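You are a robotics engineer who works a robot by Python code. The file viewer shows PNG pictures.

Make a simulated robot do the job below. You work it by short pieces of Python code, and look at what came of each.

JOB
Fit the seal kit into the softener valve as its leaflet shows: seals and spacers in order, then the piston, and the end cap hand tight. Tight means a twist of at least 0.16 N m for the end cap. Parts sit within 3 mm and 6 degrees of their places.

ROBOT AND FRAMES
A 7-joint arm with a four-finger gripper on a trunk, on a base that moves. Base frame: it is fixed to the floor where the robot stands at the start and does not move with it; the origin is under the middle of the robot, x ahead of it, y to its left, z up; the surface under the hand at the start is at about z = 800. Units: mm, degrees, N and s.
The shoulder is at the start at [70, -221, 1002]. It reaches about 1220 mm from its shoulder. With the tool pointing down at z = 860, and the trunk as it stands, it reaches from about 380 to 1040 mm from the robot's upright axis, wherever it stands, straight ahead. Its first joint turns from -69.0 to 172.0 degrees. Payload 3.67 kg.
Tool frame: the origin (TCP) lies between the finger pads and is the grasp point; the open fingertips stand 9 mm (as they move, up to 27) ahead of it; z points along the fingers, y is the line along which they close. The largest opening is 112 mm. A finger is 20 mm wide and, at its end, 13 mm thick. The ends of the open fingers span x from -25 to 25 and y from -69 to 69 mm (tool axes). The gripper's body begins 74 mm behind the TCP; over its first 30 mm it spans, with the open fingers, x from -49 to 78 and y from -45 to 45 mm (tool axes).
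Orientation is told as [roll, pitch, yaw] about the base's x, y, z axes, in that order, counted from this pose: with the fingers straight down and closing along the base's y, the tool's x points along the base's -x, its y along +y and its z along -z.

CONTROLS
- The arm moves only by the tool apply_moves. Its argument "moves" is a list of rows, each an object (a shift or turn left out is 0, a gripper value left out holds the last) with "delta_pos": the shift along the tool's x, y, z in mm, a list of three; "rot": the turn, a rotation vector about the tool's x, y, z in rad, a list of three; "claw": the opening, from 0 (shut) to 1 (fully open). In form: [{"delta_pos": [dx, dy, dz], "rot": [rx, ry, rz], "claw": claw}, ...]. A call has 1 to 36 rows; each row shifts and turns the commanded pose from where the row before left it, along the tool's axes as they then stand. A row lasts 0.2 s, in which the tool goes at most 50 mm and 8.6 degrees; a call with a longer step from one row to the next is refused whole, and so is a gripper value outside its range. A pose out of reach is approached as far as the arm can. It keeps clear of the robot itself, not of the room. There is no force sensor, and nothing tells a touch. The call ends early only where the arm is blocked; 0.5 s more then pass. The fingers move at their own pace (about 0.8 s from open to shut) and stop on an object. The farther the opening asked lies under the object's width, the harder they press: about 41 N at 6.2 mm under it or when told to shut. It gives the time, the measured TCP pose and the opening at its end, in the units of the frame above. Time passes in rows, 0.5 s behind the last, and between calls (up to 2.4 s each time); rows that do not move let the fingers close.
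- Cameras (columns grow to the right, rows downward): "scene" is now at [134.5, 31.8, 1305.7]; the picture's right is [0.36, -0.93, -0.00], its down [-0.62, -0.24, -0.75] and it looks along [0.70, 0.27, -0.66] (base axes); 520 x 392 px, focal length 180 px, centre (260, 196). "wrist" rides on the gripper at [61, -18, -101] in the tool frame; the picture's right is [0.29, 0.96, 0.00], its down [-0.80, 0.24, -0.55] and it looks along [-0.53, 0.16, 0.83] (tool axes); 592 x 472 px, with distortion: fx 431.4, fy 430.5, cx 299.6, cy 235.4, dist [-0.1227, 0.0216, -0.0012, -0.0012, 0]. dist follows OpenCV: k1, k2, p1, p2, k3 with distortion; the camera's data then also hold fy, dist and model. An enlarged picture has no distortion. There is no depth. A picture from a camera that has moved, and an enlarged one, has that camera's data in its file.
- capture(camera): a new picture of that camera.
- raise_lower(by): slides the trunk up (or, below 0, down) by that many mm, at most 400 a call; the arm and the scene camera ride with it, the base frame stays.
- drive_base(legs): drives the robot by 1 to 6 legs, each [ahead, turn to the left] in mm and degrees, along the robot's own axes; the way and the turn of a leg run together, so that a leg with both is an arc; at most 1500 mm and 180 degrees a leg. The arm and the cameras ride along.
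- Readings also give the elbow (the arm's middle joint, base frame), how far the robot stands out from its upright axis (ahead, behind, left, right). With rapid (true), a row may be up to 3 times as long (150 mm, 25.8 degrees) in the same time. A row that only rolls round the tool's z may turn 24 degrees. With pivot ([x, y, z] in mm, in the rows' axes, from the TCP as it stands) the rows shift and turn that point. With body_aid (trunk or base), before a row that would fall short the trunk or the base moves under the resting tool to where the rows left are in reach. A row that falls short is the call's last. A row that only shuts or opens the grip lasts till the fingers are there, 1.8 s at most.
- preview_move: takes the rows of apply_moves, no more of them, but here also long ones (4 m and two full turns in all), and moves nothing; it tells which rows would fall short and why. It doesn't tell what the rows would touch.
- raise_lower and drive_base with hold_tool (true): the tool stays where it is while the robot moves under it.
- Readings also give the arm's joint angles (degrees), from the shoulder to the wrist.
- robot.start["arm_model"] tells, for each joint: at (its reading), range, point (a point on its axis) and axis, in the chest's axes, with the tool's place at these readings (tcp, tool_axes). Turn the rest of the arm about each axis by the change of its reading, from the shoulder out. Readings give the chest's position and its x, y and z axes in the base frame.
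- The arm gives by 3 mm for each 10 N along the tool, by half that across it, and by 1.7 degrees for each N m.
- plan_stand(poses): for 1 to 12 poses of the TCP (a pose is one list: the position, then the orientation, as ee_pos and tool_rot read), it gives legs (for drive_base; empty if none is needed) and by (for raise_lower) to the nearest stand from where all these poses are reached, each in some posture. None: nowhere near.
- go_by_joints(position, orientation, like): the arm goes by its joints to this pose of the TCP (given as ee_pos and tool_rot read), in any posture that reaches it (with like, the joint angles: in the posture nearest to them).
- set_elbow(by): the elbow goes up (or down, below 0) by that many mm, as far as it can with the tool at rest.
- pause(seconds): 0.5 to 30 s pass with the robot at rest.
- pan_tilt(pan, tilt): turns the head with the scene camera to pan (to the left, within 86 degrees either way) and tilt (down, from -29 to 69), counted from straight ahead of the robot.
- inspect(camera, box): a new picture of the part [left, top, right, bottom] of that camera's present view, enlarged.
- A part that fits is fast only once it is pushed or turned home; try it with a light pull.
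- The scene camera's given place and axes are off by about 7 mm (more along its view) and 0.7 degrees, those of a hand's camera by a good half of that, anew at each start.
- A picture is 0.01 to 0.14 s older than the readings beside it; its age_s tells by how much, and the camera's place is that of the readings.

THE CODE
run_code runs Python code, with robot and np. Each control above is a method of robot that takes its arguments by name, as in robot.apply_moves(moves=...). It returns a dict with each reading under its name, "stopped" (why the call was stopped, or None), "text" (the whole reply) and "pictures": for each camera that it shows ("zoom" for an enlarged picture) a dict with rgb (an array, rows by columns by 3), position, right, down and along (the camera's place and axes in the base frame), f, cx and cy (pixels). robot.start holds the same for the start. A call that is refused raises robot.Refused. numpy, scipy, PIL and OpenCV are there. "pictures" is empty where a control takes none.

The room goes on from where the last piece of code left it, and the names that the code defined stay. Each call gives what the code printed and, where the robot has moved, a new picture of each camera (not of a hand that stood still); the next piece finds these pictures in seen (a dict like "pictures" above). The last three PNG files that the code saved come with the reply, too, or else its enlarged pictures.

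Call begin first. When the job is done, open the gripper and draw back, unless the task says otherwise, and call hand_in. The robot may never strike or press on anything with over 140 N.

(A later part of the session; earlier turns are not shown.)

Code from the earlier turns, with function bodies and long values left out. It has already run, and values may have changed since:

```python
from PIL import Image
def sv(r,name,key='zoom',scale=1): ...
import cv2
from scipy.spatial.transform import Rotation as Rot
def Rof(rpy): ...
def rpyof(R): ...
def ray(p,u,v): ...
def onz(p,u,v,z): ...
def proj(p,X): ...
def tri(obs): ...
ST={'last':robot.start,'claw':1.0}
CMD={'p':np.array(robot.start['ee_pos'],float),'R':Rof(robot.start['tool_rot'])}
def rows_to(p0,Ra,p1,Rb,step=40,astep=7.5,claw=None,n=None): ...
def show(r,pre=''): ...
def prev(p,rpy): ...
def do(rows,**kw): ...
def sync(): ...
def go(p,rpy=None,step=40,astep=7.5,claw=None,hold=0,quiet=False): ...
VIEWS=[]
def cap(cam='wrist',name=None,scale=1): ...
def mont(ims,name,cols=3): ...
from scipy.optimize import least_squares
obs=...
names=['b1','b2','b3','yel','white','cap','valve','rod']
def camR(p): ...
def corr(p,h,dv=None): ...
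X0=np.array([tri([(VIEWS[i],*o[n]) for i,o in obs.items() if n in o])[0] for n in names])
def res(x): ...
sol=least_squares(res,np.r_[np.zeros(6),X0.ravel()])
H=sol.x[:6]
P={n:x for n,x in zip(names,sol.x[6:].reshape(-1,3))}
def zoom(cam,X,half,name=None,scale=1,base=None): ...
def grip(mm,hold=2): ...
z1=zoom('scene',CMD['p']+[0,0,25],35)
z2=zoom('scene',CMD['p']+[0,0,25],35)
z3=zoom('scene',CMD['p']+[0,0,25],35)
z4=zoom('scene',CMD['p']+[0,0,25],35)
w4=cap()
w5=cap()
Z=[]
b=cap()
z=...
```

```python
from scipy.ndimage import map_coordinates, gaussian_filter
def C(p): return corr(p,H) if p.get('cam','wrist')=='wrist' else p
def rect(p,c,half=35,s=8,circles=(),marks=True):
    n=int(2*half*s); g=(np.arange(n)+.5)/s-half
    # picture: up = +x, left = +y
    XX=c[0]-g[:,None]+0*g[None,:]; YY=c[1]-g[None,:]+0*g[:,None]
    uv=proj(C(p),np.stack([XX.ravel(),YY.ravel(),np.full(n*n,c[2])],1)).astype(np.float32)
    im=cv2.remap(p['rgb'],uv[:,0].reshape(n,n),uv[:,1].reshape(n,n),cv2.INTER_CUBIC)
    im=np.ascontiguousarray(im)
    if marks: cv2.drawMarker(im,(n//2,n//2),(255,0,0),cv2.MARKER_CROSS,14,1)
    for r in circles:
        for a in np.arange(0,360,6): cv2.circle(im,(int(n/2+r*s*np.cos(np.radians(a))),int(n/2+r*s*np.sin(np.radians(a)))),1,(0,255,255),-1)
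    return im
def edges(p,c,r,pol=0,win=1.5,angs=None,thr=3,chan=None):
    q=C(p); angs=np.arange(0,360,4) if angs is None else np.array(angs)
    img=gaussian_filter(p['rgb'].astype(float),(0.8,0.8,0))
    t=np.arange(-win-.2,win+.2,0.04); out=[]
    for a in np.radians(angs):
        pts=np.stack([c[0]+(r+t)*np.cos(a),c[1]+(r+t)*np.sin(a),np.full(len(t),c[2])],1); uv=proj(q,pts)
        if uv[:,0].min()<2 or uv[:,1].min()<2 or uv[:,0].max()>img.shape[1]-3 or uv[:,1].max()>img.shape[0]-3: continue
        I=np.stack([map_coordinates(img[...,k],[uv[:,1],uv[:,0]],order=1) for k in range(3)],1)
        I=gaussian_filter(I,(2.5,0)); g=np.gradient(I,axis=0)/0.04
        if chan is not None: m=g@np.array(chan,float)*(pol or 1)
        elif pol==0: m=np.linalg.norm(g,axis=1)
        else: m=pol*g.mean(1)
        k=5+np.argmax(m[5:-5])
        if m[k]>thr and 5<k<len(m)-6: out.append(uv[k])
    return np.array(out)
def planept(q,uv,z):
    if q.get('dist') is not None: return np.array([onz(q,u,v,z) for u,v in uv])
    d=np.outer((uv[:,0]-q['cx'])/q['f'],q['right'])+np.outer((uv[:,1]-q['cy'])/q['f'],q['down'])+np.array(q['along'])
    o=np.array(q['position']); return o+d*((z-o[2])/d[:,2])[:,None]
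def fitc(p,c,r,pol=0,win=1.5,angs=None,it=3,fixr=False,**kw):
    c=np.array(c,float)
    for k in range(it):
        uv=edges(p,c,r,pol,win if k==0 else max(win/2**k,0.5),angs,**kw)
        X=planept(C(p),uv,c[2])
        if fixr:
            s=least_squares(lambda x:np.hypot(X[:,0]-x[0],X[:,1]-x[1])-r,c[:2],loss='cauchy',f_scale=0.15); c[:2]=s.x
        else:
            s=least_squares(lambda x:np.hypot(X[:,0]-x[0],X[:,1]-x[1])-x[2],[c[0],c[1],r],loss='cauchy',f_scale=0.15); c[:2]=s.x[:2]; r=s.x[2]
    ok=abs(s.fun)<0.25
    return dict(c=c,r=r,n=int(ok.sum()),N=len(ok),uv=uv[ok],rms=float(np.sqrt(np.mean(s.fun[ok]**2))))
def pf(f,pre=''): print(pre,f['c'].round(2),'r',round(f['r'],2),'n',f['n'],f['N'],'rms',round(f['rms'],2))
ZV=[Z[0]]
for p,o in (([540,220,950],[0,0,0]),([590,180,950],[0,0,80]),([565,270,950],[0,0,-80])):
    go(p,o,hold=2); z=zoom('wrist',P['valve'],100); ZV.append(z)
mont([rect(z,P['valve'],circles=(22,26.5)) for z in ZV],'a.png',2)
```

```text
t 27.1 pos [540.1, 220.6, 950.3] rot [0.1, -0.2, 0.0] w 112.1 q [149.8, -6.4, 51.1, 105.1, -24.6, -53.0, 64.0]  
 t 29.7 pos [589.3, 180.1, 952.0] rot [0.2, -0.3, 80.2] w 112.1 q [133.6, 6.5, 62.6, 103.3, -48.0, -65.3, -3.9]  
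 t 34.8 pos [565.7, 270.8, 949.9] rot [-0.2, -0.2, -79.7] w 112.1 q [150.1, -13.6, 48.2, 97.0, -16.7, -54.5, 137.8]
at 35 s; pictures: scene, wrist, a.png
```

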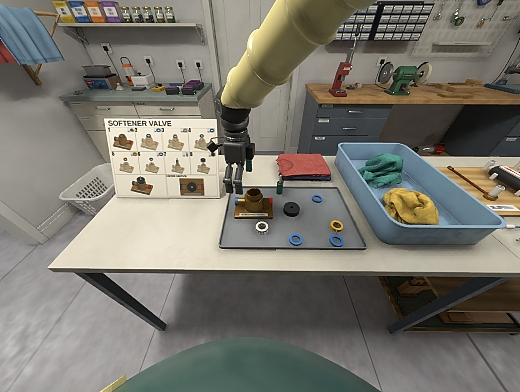

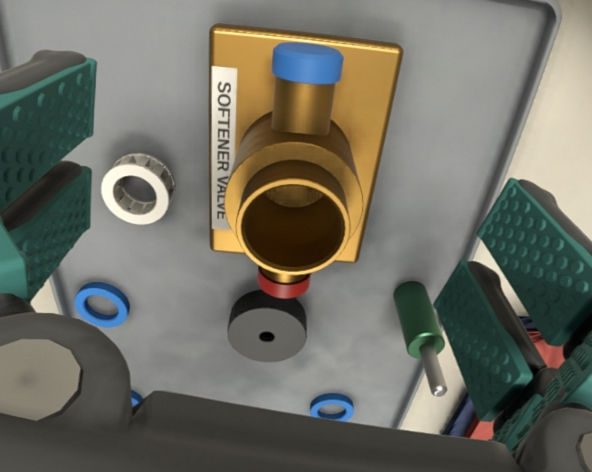

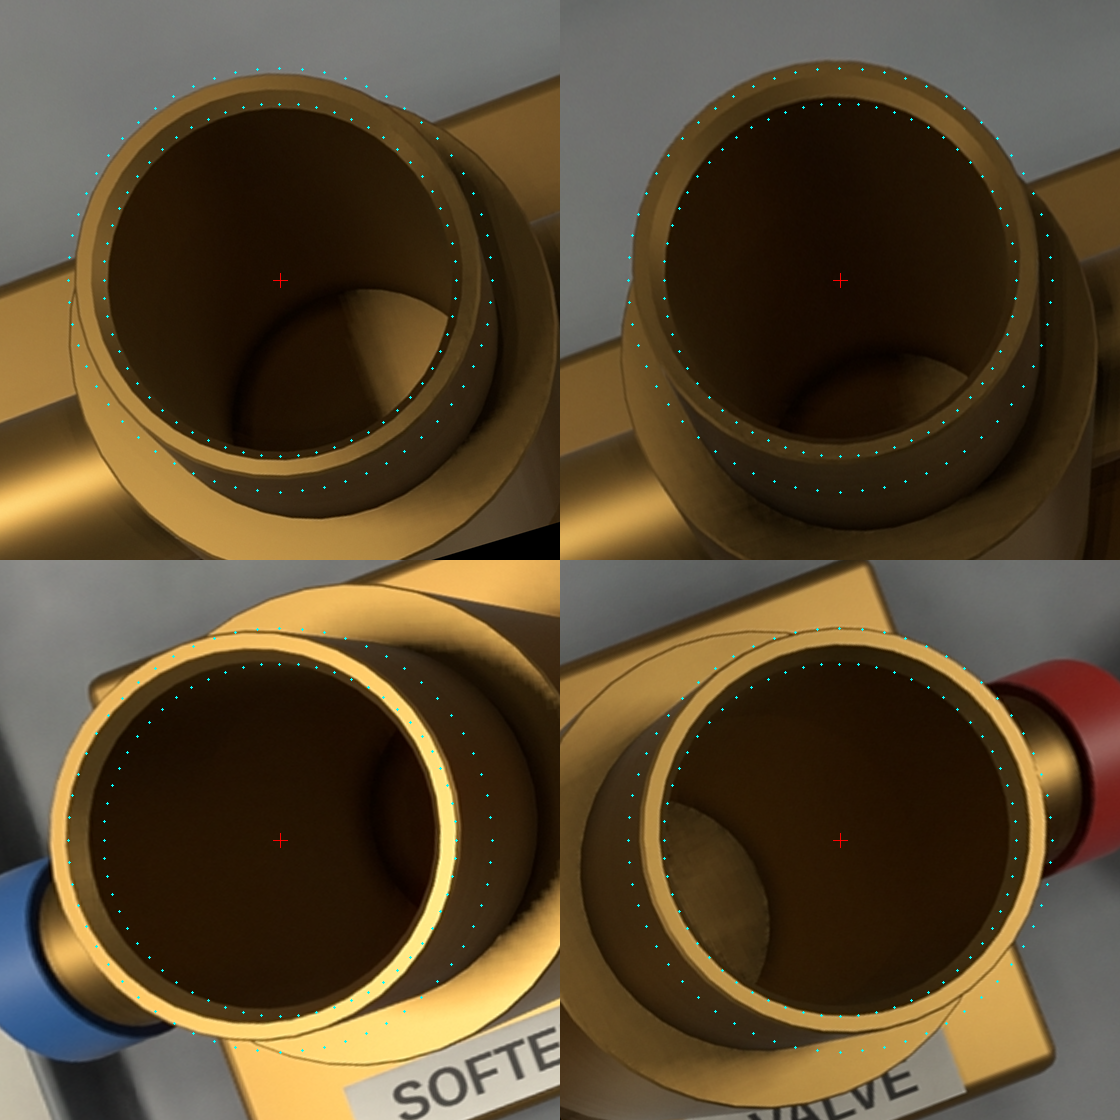

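```python
init=[(0.75,0.25,25.2),(2.5,0.55,25.1),(0.55,3.1,25.5),(1.25,-0.5,25.3)]
EO=[]  # (pic, name, uv)
for z,(dx,dy,r) in zip(ZV,init):
    f=fitc(z,P['valve']+[dx,dy,0],r,win=0.7); pf(f,'valve'); EO.append((z,'valve',f['uv']))
PT={n:P[n].copy() for n in P}
RAD=dict(valve=25.2,b1=21,b2=21,b3=21,yel=21,white=21,cap=29)
ims=[]
for i,o in obs.items():
    for n in o:
        if n in ('rod','valve'): continue
        c=onz(C(VIEWS[i]),*o[n],P[n][2])
        if i in(1,2): ims.append(rect(VIEWS[i],c,35,5,circles=(21,13)))
mont(ims,'a.png',4)
```

```text
valve [582.87 231.61 889.91] r 25.15 n 76 89 rms 0.09
valve [584.28 231.91 889.91] r 25.32 n 74 76 rms 0.06
valve [582.6  234.63 889.91] r 25.35 n 89 90 rms 0.06
valve [583.35 230.7  889.91] r 25.1 n 71 84 rms 0.05
at 35 s; pictures: a.png
```

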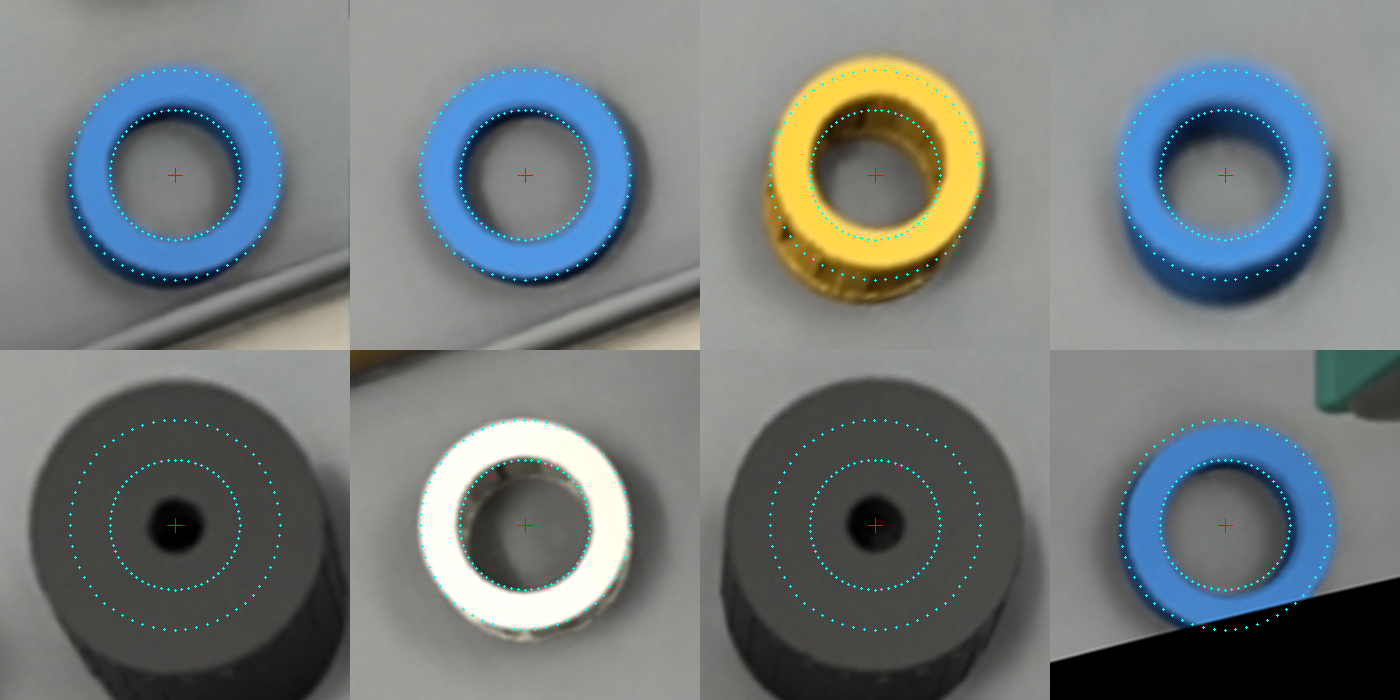

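```python
CH=dict(b1=(0,0,1),b2=(0,0,1),b3=(0,0,1),yel=(1,0.5,-0.5),white=(.3,.3,.3))
EO=EO[:4]
allv={i:VIEWS[i] for i in range(len(VIEWS))}
def visible(v,c,r):
    a=np.radians(np.arange(0,360,30)); uv=proj(C(v),np.c_[c[0]+r*np.cos(a),c[1]+r*np.sin(a),np.full(12,c[2])])
    return uv[:,0].min()>3 and uv[:,0].max()<588 and uv[:,1].min()>3 and uv[:,1].max()<400
for i,v in allv.items():
    for n in ('b1','b2','b3','yel','white','cap'):
        if not visible(v,P[n],21): continue
        try:
            if n=='cap':
                f=fitc(v,P[n],5.5,pol=1,win=2.5); g=None
            else:
                f=fitc(v,P[n],13,pol=1,win=2.5,chan=CH[n]); g=fitc(v,P[n],21,pol=-1,win=2.5,chan=CH[n])
        except Exception as e: continue
        if f['n']>60 and (g is None or g['n']>55):
            print(i,n,(f['c']-P[n]).round(1)[:2],round(f['r'],2),f['n'], '' if g is None else ((g['c']-P[n]).round(1)[:2],round(g['r'],2),g['n']))
            EO.append((v,n+'_i',f['uv']))
            if g is not None: EO.append((v,n,g['uv']))
def BA(EO,sp=0.3,sa=0.08,verbose=True):
    pics=[];
    for p,_,_ in EO:
        if not any(p is q for q in pics): pics.append(p)
    feats=sorted(set(n for _,n,_ in EO)); objs=sorted(set(n.split('_')[0] for n in feats))
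    r0=[{'valve':25.2,'cap_i':5.5}.get(n,13 if n.endswith('_i') else 21) for n in feats]
    x0=np.r_[H,np.ravel([P[o] for o in objs]),r0,np.zeros(6*len(pics))]
    no,nf=len(objs),len(feats)
    # undistort once
    data=[]
    for p,n,uv in EO:
        uv=uv[::3]
        d=np.array([ray(p,u,v)[1] for u,v in uv])@camR(p)
        data.append(([k for k,q in enumerate(pics) if q is p][0],objs.index(n.split('_')[0]),feats.index(n),d,0.25 if 'n' in p or 'cam' in p else 0.6))
    def f(x):
        h=x[:6];X=x[6:6+3*no].reshape(-1,3);rr=x[6+3*no:6+3*no+nf];dv=x[6+3*no+nf:].reshape(-1,6)
        qs=[corr(p,h,d) for p,d in zip(pics,dv)]
        out=[h[:3]/3,h[3:]/0.35,(dv[:,:3]/sp).ravel(),(dv[:,3:]/sa).ravel()]
        for k,o,fi,d,sg in data:
            q=qs[k];D=d@camR(q).T;Y=q['position']+D*((X[o,2]-q['position'][2])/D[:,2])[:,None]
            out.append((np.hypot(Y[:,0]-X[o,0],Y[:,1]-X[o,1])-rr[fi])/sg)
        return np.concatenate(out)
    s=least_squares(f,x0,loss='soft_l1',max_nfev=30); x=s.x
    cov=np.linalg.inv(s.jac.T@s.jac); sd=np.sqrt(np.diag(cov))
    if verbose:
        print('H',x[:6].round(2),sd[:6].round(2))
        for k,o in enumerate(objs): print(o,x[6+3*k:9+3*k].round(2),sd[6+3*k:9+3*k].round(2))
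        print(dict(zip(feats,x[6+3*no:6+3*no+nf].round(2)))); print(x[6+3*no+nf:].reshape(-1,6).round(2))
    return x[:6],{o:x[6+3*k:9+3*k] for k,o in enumerate(objs)}
H2,P2=BA(EO)
```

```text
0 b3 [ 0.5 -0.3] 13.55 75 (array([ 1.1, -0.3]), np.float64(20.92), 58)
0 yel [ 1.  -0.9] 13.57 86 (array([ 1. , -0.9]), np.float64(20.91), 74)
0 white [-0.2  1.5] 13.54 83 (array([-0.1,  1.5]), np.float64(20.95), 82)
0 cap [0.3 0.3] 5.43 63 
1 b1 [-0.1  0.2] 13.59 84 (array([0.3, 0.4]), np.float64(20.76), 84)
1 b2 [ 0.5 -0.6] 13.56 75 (array([ 0.9, -0.8]), np.float64(20.72), 80)
1 yel [ 1.3 -0.3] 13.47 77 (array([ 1.3, -0.3]), np.float64(20.92), 73)
1 white [0.1 1.8] 13.49 64 (array([0.1, 1.8]), np.float64(20.97), 62)
1 cap [-0.3  0.2] 5.34 72 
2 white [-0.1  0.1] 13.55 87 (array([-0.1,  0.2]), np.float64(20.99), 80)
2 cap [-0.3 -0.7] 5.56 81 
3 b1 [-0.8 -0.3] 13.67 83 (array([-1. , -0.8]), np.float64(20.79), 85)
3 yel [ 0.5 -1.7] 13.52 74 (array([ 0.6, -1.7]), np.float64(20.91), 76)
3 cap [-0.4  0. ] 5.93 65 
4 b1 [-0.  -0.9] 13.6 80 (array([-0.2, -0.6]), np.float64(20.65), 83)
4 white [-0.6  0.2] 13.51 83 (array([-0.6,  0.1]), np.float64(20.74), 81)
4 cap [-0.2 -0.6] 5.61 85 
5 b1 [0.2 0.9] 13.54 73 (array([-0.2,  1. ]), np.float64(20.73), 81)
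5 b2 [0.3 0. ] 13.61 82 (array([-0.1, -0.1]), np.float64(20.84), 87)
5 white [-0.4  2. ] 13.46 77 (array([-0.3,  2. ]), np.float64(20.84), 70)
5 cap [0.4 0.8] 5.79 87 
6 yel [-0.4 -1.2] 13.63 83 (array([-0.5, -1.2]), np.float64(20.84), 83)
6 white [-1.6  1.1] 13.6 81 (array([-1.6,  1.1]), np.float64(20.86), 83)
7 yel [ 0.4 -0.5] 13.63 87 (array([ 0.4, -0.4]), np.float64(20.88), 84)
7 white [-1.4  2.3] 13.65 84 (array([-1.4,  2.2]), np.float64(20.99), 87)
7 cap [-0.5  0.8] 5.59 70 
8 cap [-1.1 -2.1] 5.82 79 
H [ 1.6   4.45  2.04 -0.09  0.05  0.31] [0.51 2.55 3.72 0.09 0.12 0.15]
b1 [504.29  54.1  815.51] [0.39 0.37 4.6 ]
b2 [546.98 -67.14 815.67] [0.52 0.55 4.61]
b3 [ 483.17   44.27 1151.87] [37.22  4.02 50.74]
cap [625.    98.91 829.28] [0.32 0.31 4.59]
valve [582.6  231.76 895.6 ] [0.3  0.29 4.57]
white [505.02 170.07 826.04] [0.47 0.5  4.59]
yel [606.5  -62.35 821.4 ] [0.56 0.54 4.61]
{'b1': np.float64(20.44), 'b1_i': np.float64(13.41), 'b2': np.float64(20.47), 'b2_i': np.float64(13.36), 'b3': np.float64(0.0), 'b3_i': np.float64(0.0), 'cap_i': np.float64(5.56), 'valve': np.float64(24.6), 'white': np.float64(20.57), 'white_i': np.float64(13.33), 'yel': np.float64(20.54), 'yel_i': np.float64(13.35)}
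[[ 0.16  0.31  0.03  0.07 -0.04  0.01]
 [ 0.07  0.   -0.1  -0.    0.   -0.  ]
 [ 0.02 -0.23 -0.23 -0.14 -0.01  0.  ]
 [-0.35 -0.04  0.44 -0.06  0.02 -0.03]
 [-0.1  -0.05 -0.51 -0.03  0.13  0.05]
 [ 0.02  0.09  0.16  0.01 -0.05 -0.  ]
 [-0.08 -0.14  0.03 -0.07  0.    0.02]
 [-0.02 -0.02 -0.41  0.06  0.03 -0.05]
 [-0.07  0.06  0.48  0.1   0.06 -0.07]
 [ 0.04 -0.07  0.08 -0.   -0.02  0.02]
 [ 0.11  0.11  0.34  0.04 -0.07  0.05]
 [ 0.02 -0.12 -0.28 -0.07  0.01 -0.06]
 [ 0.09  0.15 -0.03  0.06 -0.02  0.03]]
at 35 s; pictures: none, as the robot has not moved
```

```python
go([565,270,1000],[0,0,-80])
go([600,20,960],[0,0,0],hold=1)
def zbox(box,cam='wrist'):
    r=robot.inspect(camera=cam,box=box); p=r['pictures']['zoom']
    p['ee']=np.array(ST['last']['ee_pos'],float); p['R']=Rof(ST['last']['tool_rot']); p['cam']=cam
    return p
f1=zbox([0,20,240,212]); f2=zbox([380,150,592,320])
grip(42)
f3=zbox([110,50,330,226]); f4=zbox([290,100,510,276])
mont([f['rgb'] for f in (f1,f2,f3,f4)],'a.png',2)
```

```text
t 35.7 pos [563.9, 268.9, 999.9] rot [-0.1, 0.1, -79.8] w 112.1 q [152.4, -11.8, 49.6, 95.0, -15.8, -59.1, 137.2]  
 t 38.5 pos [599.5, 20.6, 959.1] rot [0.1, 0.0, 0.1] w 112.1 q [141.6, 19.7, 51.9, 113.7, -47.2, -62.8, 66.2]  
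 t 39.6 pos [599.6, 20.9, 958.8] rot [0.1, 0.0, 0.0] w 41.3 q [141.6, 19.7, 51.9, 113.7, -47.2, -62.7, 66.2]
at 40 s; pictures: scene, wrist, a.png
```

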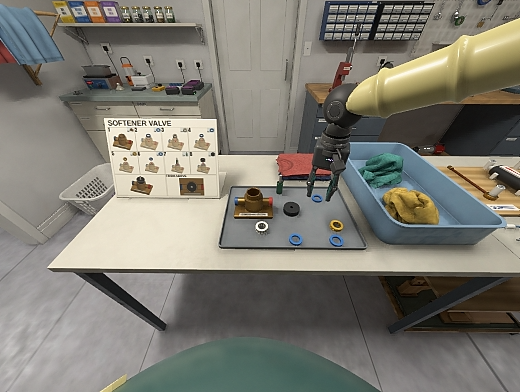

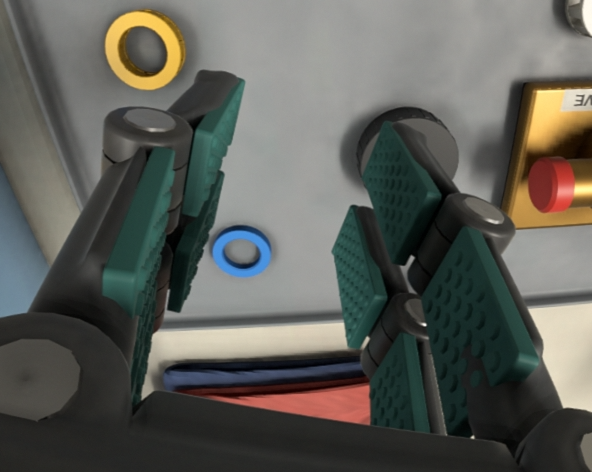

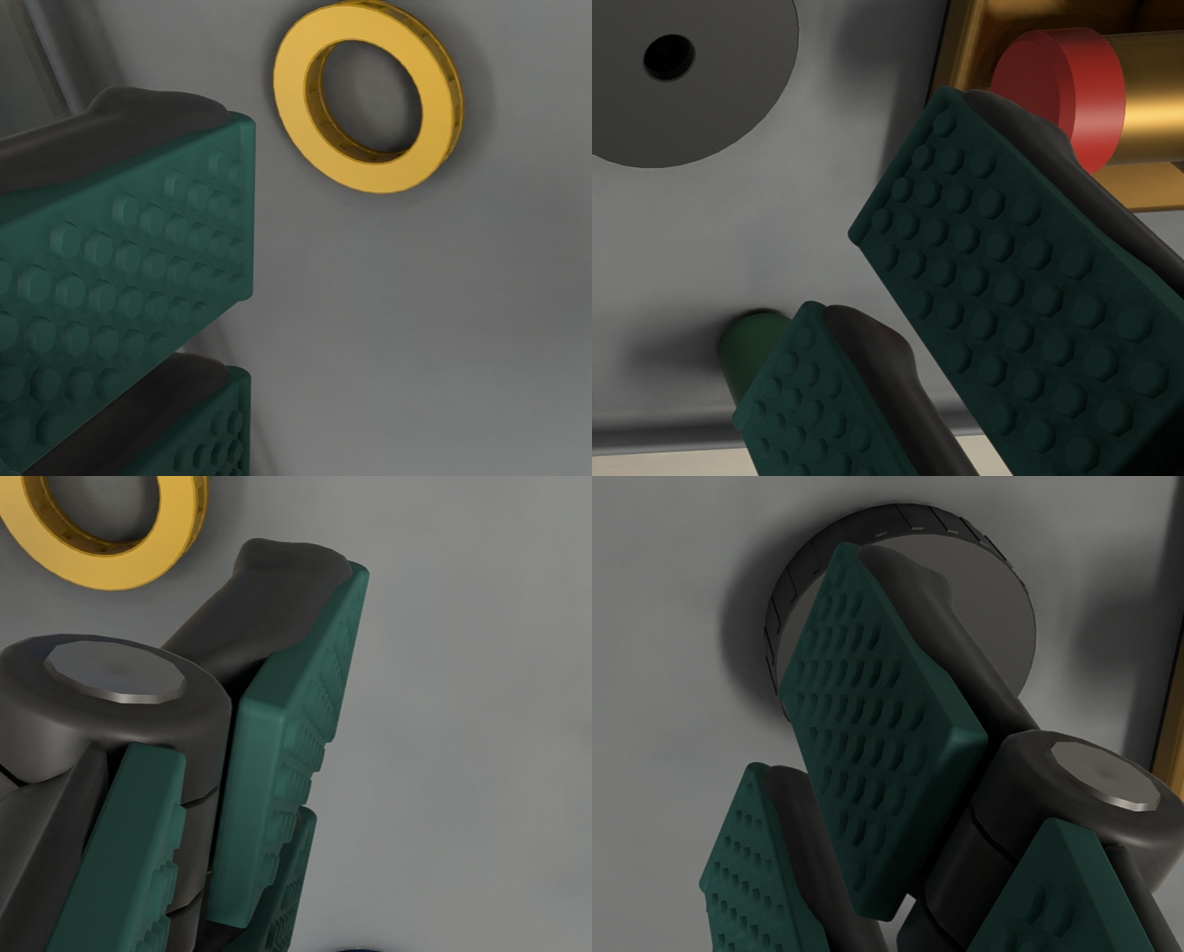

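```python
def intool(p,h=None):
    q=corr(p,H if h is None else h); R=p['R']; q=dict(q)
    q['position']=R.T@(q['position']-p['ee'])
    for k in('right','down','along'): q[k]=R.T@q[k]
    return q
def ony(q,u,v,y):
    o,d=ray(q,u,v); return o+d*(y-o[1])/d[1]
for h in (H,H2):
    print('cam',intool(f1,h)['position'].round(1),intool(f3,h)['position'].round(1))
    for p,y,pts in ((f1,-56,[(255,118),(252,297),(250,372)]),(f2,56,[(942-592,88),(849-592,236),(806-592,302),(732-592,420)]),(f3,-20.7,[(369,570-476),(317,812-476)]),(f4,20.7,[(840-592,543-476),(778-592,690-476),(750-592,764-476),(699-592,885-476)])):
        q=intool(p,h); print(y,[ony(q,u,v,y).round(1).tolist() for u,v in pts])
    q=intool(f4,h)
    for yy in (20,21,22): print(yy,[ony(q,u,v,yy).round(1).tolist() for u,v in [(840-592,543-476),(778-592,690-476),(750-592,764-476),(699-592,885-476)]])
```

```text
cam [  57.7  -16.2 -102.9] [  57.7  -16.4 -102.9]
-56 [[26.4, -56.0, -0.0], [6.9, -56.0, 0.1], [-2.5, -56.0, -0.0]]
56 [[24.8, 56.0, 4.3], [5.0, 56.0, 4.3], [-5.3, 56.0, 4.6], [-25.5, 56.0, 4.6]]
-20.7 [[33.9, -20.7, -12.3], [12.0, -20.7, -11.9]]
20.7 [[24.6, 20.7, 23.3], [4.9, 20.7, 23.9], [-5.6, 20.7, 22.8], [-26.1, 20.7, 23.3]]
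20 [[25.3, 20.0, 20.9], [5.9, 20.0, 21.5], [-4.4, 20.0, 20.5], [-24.5, 20.0, 20.9]]
21 [[24.4, 21.0, 24.3], [4.4, 21.0, 24.9], [-6.1, 21.0, 23.8], [-26.8, 21.0, 24.3]]
22 [[23.5, 22.0, 27.7], [3.0, 22.0, 28.3], [-7.8, 22.0, 27.2], [-29.0, 22.0, 27.7]]
cam [  57.3  -15.8 -103.8] [  57.2  -16.  -103.8]
-56 [[25.1, -56.0, 0.2], [5.3, -56.0, 0.3], [-4.3, -56.0, 0.2]]
56 [[24.3, 56.0, 2.6], [4.6, 56.0, 2.5], [-5.5, 56.0, 2.6], [-25.6, 56.0, 2.5]]
-20.7 [[30.5, -20.7, -3.6], [5.7, -20.7, -2.2]]
20.7 [[24.2, 20.7, 20.6], [4.7, 20.7, 21.0], [-5.6, 20.7, 19.8], [-25.7, 20.7, 20.1]]
20 [[24.8, 20.0, 18.2], [5.7, 20.0, 18.6], [-4.4, 20.0, 17.5], [-24.1, 20.0, 17.7]]
21 [[23.9, 21.0, 21.6], [4.3, 21.0, 22.0], [-6.1, 21.0, 20.8], [-26.3, 21.0, 21.1]]
22 [[23.0, 22.0, 25.0], [2.8, 22.0, 25.4], [-7.8, 22.0, 24.2], [-28.6, 22.0, 24.5]]
at 40 s; pictures: none, as the robot has not moved
```

```python
FP=[(f1,0,-1,[(255,118,1),(252,297,2),(250,372,3)]),(f2,0,1,[(942-592,88,1),(849-592,236,2),(806-592,302,3),(732-592,420,4)]),(f3,1,-1,[(369,570-476,1),(317,812-476,3)]),(f4,1,1,[(840-592,543-476,1),(778-592,690-476,2),(750-592,764-476,3),(699-592,885-476,4)])]
def BA(EO,sp=0.3,sa=0.08,verbose=True):
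    pics=[];
    for p,_,_ in EO:
        if not any(p is q for q in pics): pics.append(p)
    feats=sorted(set(n for _,n,_ in EO)); objs=sorted(set(n.split('_')[0] for n in feats))
    r0=[{'valve':25.2,'cap_i':5.5}.get(n,13.5 if n.endswith('_i') else 21) for n in feats]
    x0=np.r_[H,np.ravel([P[o] for o in objs]),r0,np.zeros(6*len(pics)),[8.5,26,56,21,24.7,5.2]]
    no,nf=len(objs),len(feats)
    data=[]
    for p,n,uv in EO:
        uv=uv[::4]
        d=np.array([ray(p,u,v)[1] for u,v in uv])@camR(p)
        data.append(([k for k,q in enumerate(pics) if q is p][0],objs.index(n.split('_')[0]),feats.index(n),d,0.0012 if 'cam' in p else 0.0025))
    def f(x):
        h=x[:6];X=x[6:6+3*no].reshape(-1,3);rr=x[6+3*no:6+3*no+nf];dv=x[6+3*no+nf:-6].reshape(-1,6);g=x[-6:]
        qs=[corr(p,h,d) for p,d in zip(pics,dv)]
        out=[h[:3]/3,h[3:]/0.35,(dv[:,:3]/sp).ravel(),(dv[:,3:]/sa).ravel(),(g-[8.5,26,56,20.9,24.7,5.2])/[0.7,3,0.5,0.6,0.3,0.4]]
        for k,o,fi,d,sg in data:
            q=qs[k];D=d@camR(q).T;t=((X[o,2]-q['position'][2])/D[:,2]);Y=q['position']+D*t[:,None]
            out.append((np.hypot(Y[:,0]-X[o,0],Y[:,1]-X[o,1])-rr[fi])/sg/t)
        for p,k,sg,pts in FP:
            q=intool(p,h)
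            for u,v,j in pts: out.append((proj(q,[[0,g[4],g[5],-g[5],-g[4]][j],sg*g[2+k],g[k]])[0]-[u,v])/3)
        return np.concatenate(out)
    s=least_squares(f,x0,loss='soft_l1',max_nfev=30); x=s.x
    cov=np.linalg.inv(s.jac.T@s.jac); sd=np.sqrt(np.diag(cov))
    if verbose:
        print('H',x[:6].round(2),sd[:6].round(2),'g',x[-6:].round(2),sd[-6:].round(2))
        for k,o in enumerate(objs): print(o,x[6+3*k:9+3*k].round(2),sd[6+3*k:9+3*k].round(2))
        print({a:float(b) for a,b in zip(feats,x[6+3*no:6+3*no+nf].round(2))}); print(abs(x[6+3*no+nf:-6].reshape(-1,6)).max(0).round(2)); print((s.fun[-26:]*3).round(1))
    return x[:6],{o:x[6+3*k:9+3*k] for k,o in enumerate(objs)}
EO=[e for e in EO if not e[1].startswith('b3')]
H2,P2=BA(EO)
```

```text
H [ 2.54  0.83  7.48 -0.07 -0.1   0.38] [0.25 0.46 0.92 0.1  0.09 0.1 ] g [ 8.4  25.92 56.05 21.03 24.73  5.06] [0.69 0.85 0.34 0.2  0.18 0.17]
b1 [504.09  54.31 808.4 ] [0.34 0.3  1.06]
b2 [546.57 -67.19 808.79] [0.42 0.47 1.08]
cap [625.08  98.95 822.25] [0.33 0.31 1.09]
valve [582.38 232.02 889.06] [0.31 0.26 0.94]
white [505.07 170.59 818.76] [0.37 0.42 1.14]
yel [606.2  -62.55 814.51] [0.51 0.53 1.33]
{'b1': 20.47, 'b1_i': 13.43, 'b2': 20.47, 'b2_i': 13.4, 'cap_i': 5.6, 'valve': 24.61, 'white': 20.61, 'white_i': 13.35, 'yel': 20.59, 'yel_i': 13.38}
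[0.85 0.28 0.45 0.11 0.13 0.05]
[-0.   1.6 -0.1 -1.9  0.6  0.8  0.3 -0.8 -0.4 -0.2  0.2  1.   0.8 -0.7
  1.7 -1.1  1.   0.9  1.  -0.4  0.4  4.1 -0.2 -0.7  1.1 -1.3]
at 40 s; pictures: none, as the robot has not moved
```

```python
H=H2.copy(); P.update({k:v.copy() for k,v in P2.items()})
go([600,10,850],[0,0,0],step=30,hold=1)
for zc in (836,833,831,830,829,828,827,826):
    r=go([600,10,zc],hold=1,quiet=True); print(zc,r['ee_pos'],r['tool_rot'],r['width'],r['chest position'])
    if zc==833: za=zoom('scene',[600,10,815],18)
    if r['ee_pos'][2]-zc>2.5: break
zb=zoom('scene',[600,10,815],18)
w=cap()
go([600,10,850])
mont([za['rgb'],zb['rgb'],w['rgb']],'a.png')
```

```text
t 41.0 pos [599.5, 10.6, 850.4] rot [0.1, 0.0, 0.0] w 41.3 q [135.8, 17.5, 46.5, 117.5, -55.2, -52.9, 70.6]  
836 [600.2, 9.7, 836.7] [0.1, 0.0, 0.1] 41.3 [0.5, 0.4, 1001.1]
833 [599.1, 10.4, 834.1] [0.1, 0.0, 0.0] 41.3 [0.7, 0.6, 1001.1]
831 [600.4, 10.0, 831.2] [0.1, 0.0, 0.0] 41.3 [0.8, 0.6, 1001.1]
830 [600.5, 9.9, 830.7] [0.1, 0.0, 0.0] 41.3 [0.7, 0.7, 1001.2]
829 [599.1, 10.8, 830.9] [0.1, 0.1, 0.1] 41.3 [0.7, 0.5, 1001.2]
828 [599.1, 10.8, 830.9] [0.1, 0.1, 0.1] 41.3 [0.4, 0.7, 1001.2]
 t 45.1 pos [598.6, 9.4, 850.6] rot [0.2, 0.0, 0.0] w 41.3 q [135.8, 17.5, 46.5, 117.6, -55.3, -52.8, 70.7]
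at 45 s; pictures: scene, wrist, a.png
```

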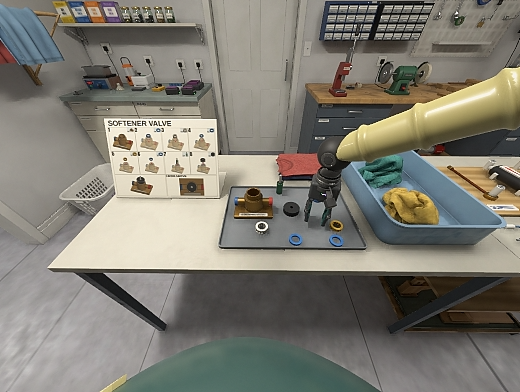

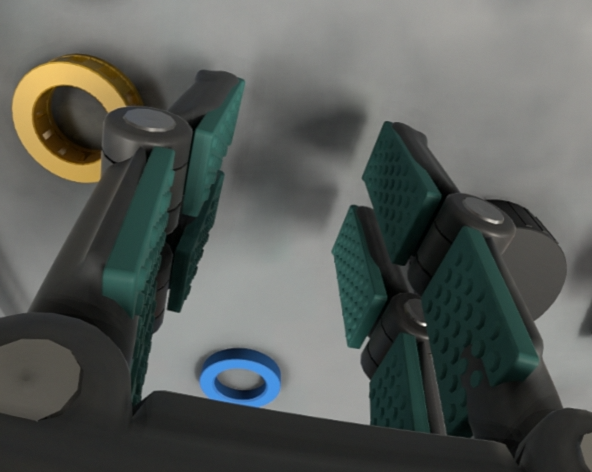

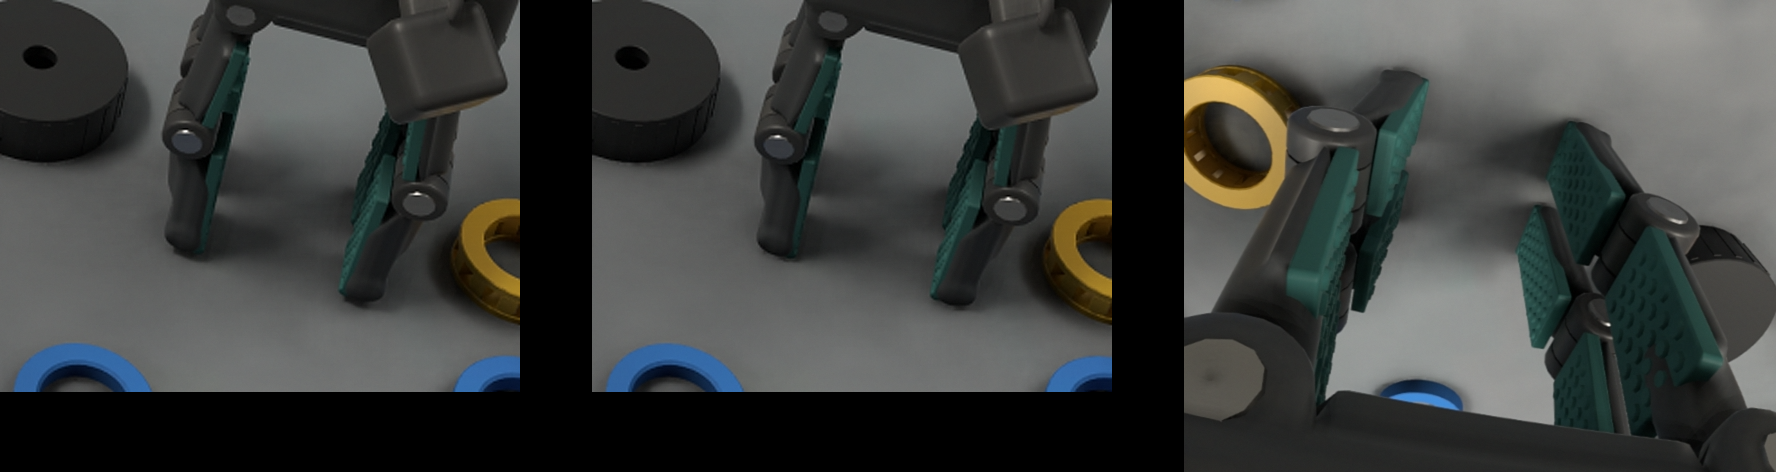

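```python
YAW=20.5
grip(56,hold=0)
go([600,10,880])
go([730,17,880],[0,0,YAW])
go([730,17,850],hold=2)
z=zoom('wrist',[730,17,808.5],100)
f=fitc(z,[730,17,808.5],13.4,pol=1,win=2.5,chan=(0,0,1)); pf(f)
zs=zoom('scene',[730,17,815],18)
mont([z['rgb'],rect(z,f['c'],30,8,circles=(13.4,20.5)),zs['rgb']],'a.png')
```

```text
t 45.6 pos [598.4, 9.7, 851.1] rot [0.2, 0.1, 0.0] w 55.8 q [135.8, 17.5, 46.5, 117.6, -55.2, -52.8, 70.6]  
 t 46.3 pos [600.2, 10.6, 879.6] rot [0.2, 0.0, 0.0] w 55.8 q [137.8, 18.3, 47.5, 116.9, -52.6, -55.2, 68.9]  
 t 47.5 pos [728.0, 17.4, 881.8] rot [0.3, 0.0, 20.8] w 55.8 q [127.6, 17.7, 51.4, 98.6, -54.3, -64.1, 39.2]  
 t 48.3 pos [728.2, 17.2, 850.5] rot [0.3, -0.2, 20.7] w 55.8 q [126.0, 17.3, 50.3, 99.4, -56.1, -61.7, 40.4]  
 [725.91  17.74 808.5 ] r 13.16 n 90 90 rms 0.02
at 48 s; pictures: scene, wrist, a.png
```

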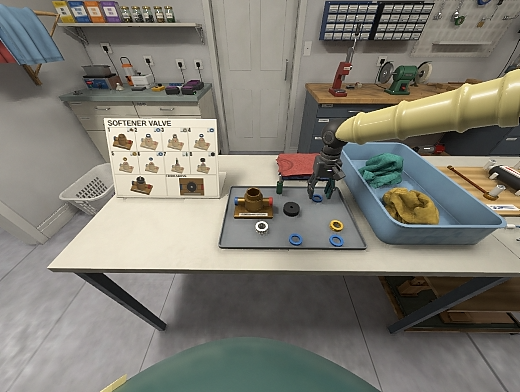

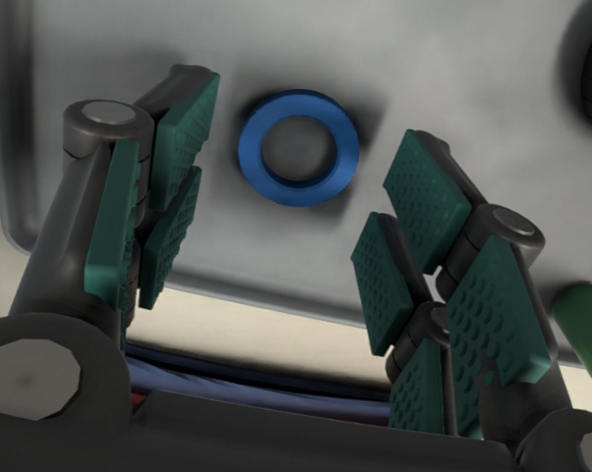

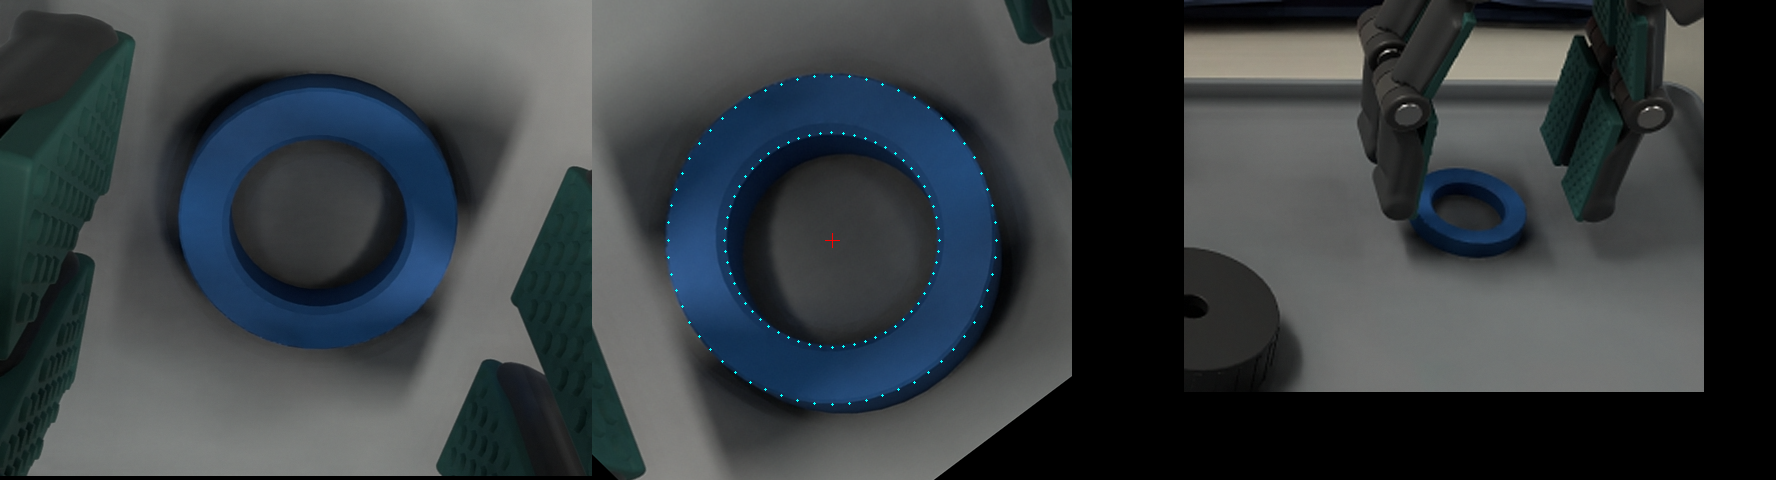

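```python
z=zoom('wrist',f['c'],66,'a.png',scale=2); S1=z
for i,v in enumerate(VIEWS[:6]):
    if 'b3' in obs[i]:
        g=fitc(v,onz(C(v),*obs[i]['b3'],808.5),13.4,pol=1,win=2.5,chan=(0,0,1)); pf(g,i)
print(intool(z)['position'])
f=fitc(z,f['c'],13.2,pol=1,win=1,chan=(0,0,1)); pf(f)
Image.fromarray(np.clip(rect(z,f['c'],25,20,circles=()).astype(float)*1.8,0,255).astype(np.uint8)).save('b.png')
print(C(z)['position'])
```

```text
0 [728.41  17.79 808.5 ] r 13.39 n 76 90 rms 0.12
1 [726.72  18.03 808.5 ] r 13.16 n 53 90 rms 0.14
3 [727.86  17.91 808.5 ] r 13.35 n 58 90 rms 0.13
[ 57.81357493 -15.06878357 -95.04993403]
 [725.92  17.77 808.5 ] r 13.17 n 90 90 rms 0.02
[679.31113995 -17.91405933 945.26734588]
at 48 s; pictures: a.png, b.png
```

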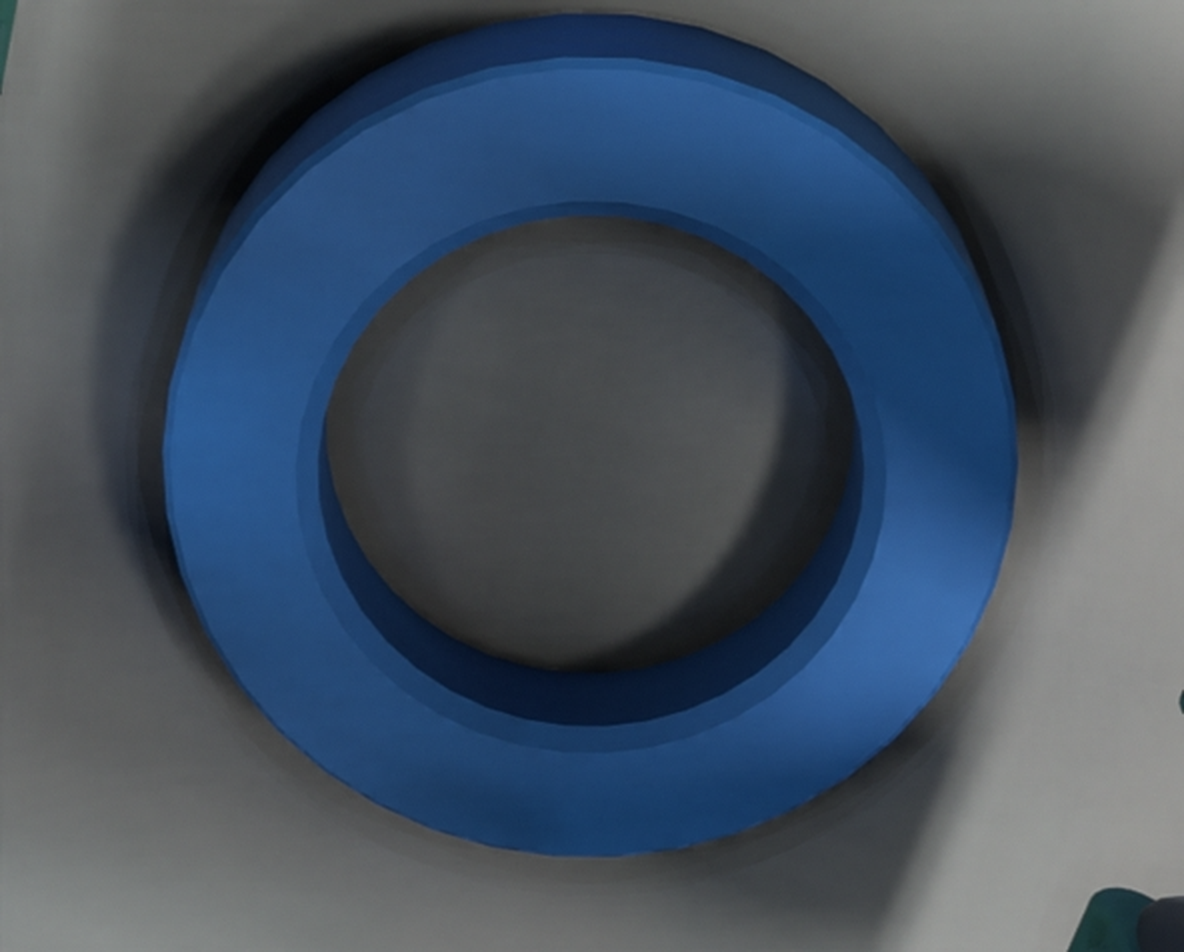

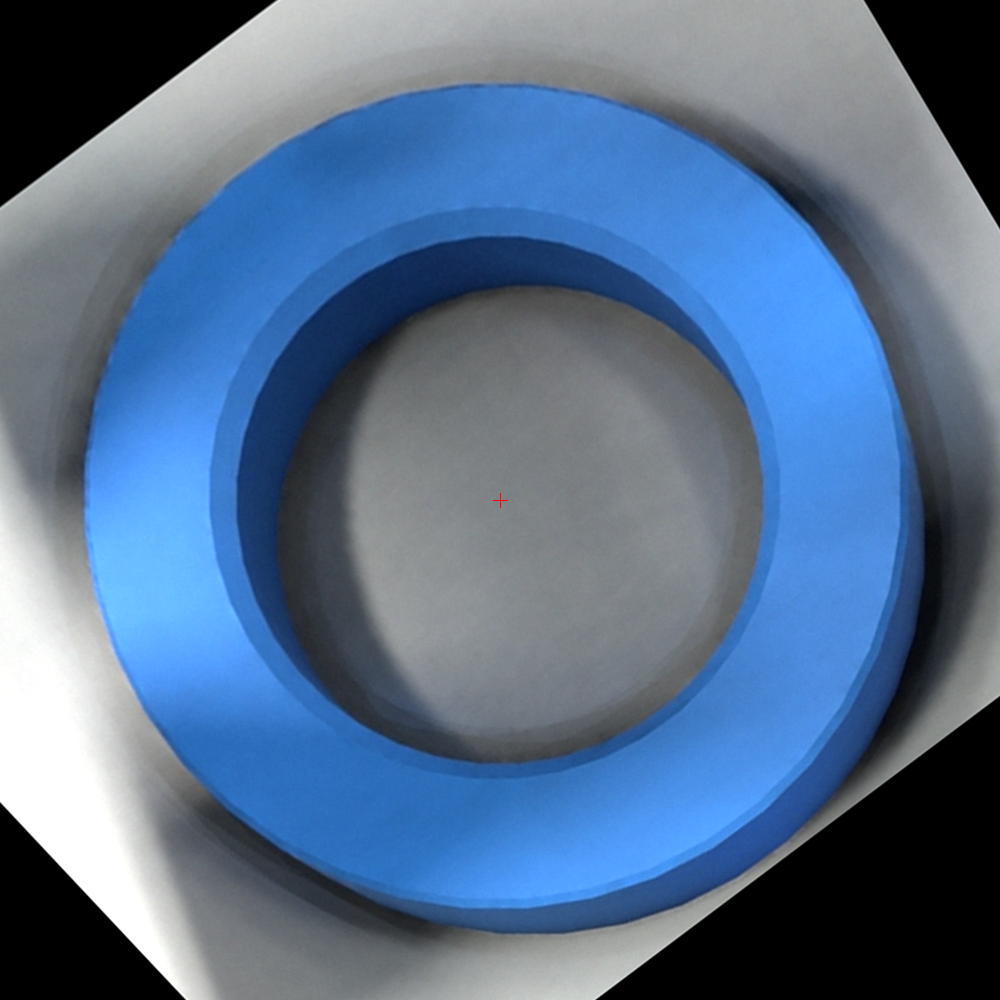

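```python
def fitarc(p,c,r,angs,pol=0,win=1.0,**kw):
    # free height, fixed axis and radius
    uv=edges(p,c,r,pol,win,angs,**kw); q=C(p)
    s=least_squares(lambda x:np.hypot(*(planept(q,uv,x[0])[:,:2]-c[:2]).T)-r,[c[2]],loss='cauchy',f_scale=0.1)
    return s.x[0],len(uv),float(np.median(abs(s.fun)))
ft=fitc(S1,f['c']+[0.3,0.2,0],14.2,win=0.35,it=2,thr=1); pf(ft,'top inner edge')
c0=ft['c']
fo=fitc(S1,c0,20.55,win=0.6,angs=np.arange(-50,125,3),it=2); pf(fo,'outer far')
print('inner bottom',fitarc(S1,c0-[0,0,7],13.25,np.arange(0,75,3),win=1.0,pol=-1,chan=(1,0,0)))
print('outer bottom',fitarc(S1,c0-[0,0,7],20.55,np.arange(180,255,3),win=0.8,pol=-1,chan=(-1,0,1)))
def rel(X,p): return p['R'].T@(np.array(X)-p['ee'])
print(rel(c0,S1))
tgt=CMD['p']+(c0-S1['ee']); tgt[2]=834.2
go(tgt,step=10,hold=2)
z=zoom('wrist',c0,100)
f=fitc(z,c0,13.2,pol=1,win=2,chan=(0,0,1)); pf(f); print(rel(f['c'],z))
zs=zoom('scene',[727,17,812],14)
mont([z['rgb'],zs['rgb']],'a.png',2)
```

```text
top inner edge [726.27  18.03 808.5 ] r 14.28 n 85 86 rms 0.03
outer far [726.12  17.91 808.5 ] r 20.61 n 59 59 rms 0.04
inner bottom (np.float64(801.4506501655451), 23, 0.022401304968877156)
outer bottom (np.float64(800.4341699521426), 19, 0.021877527107417194)
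[ 1.66232004  1.23929687 42.00151792]
 t 49.2 pos [726.8, 19.2, 833.7] rot [0.3, -0.2, 20.6] w 55.8 q [125.1, 16.9, 49.9, 99.8, -57.0, -60.5, 41.2]  
 [726.89  16.7  808.5 ] r 13.2 n 89 89 rms 0.04
[ 0.87947243 -2.50026973 25.18433748]
at 49 s; pictures: scene, wrist, a.png
```

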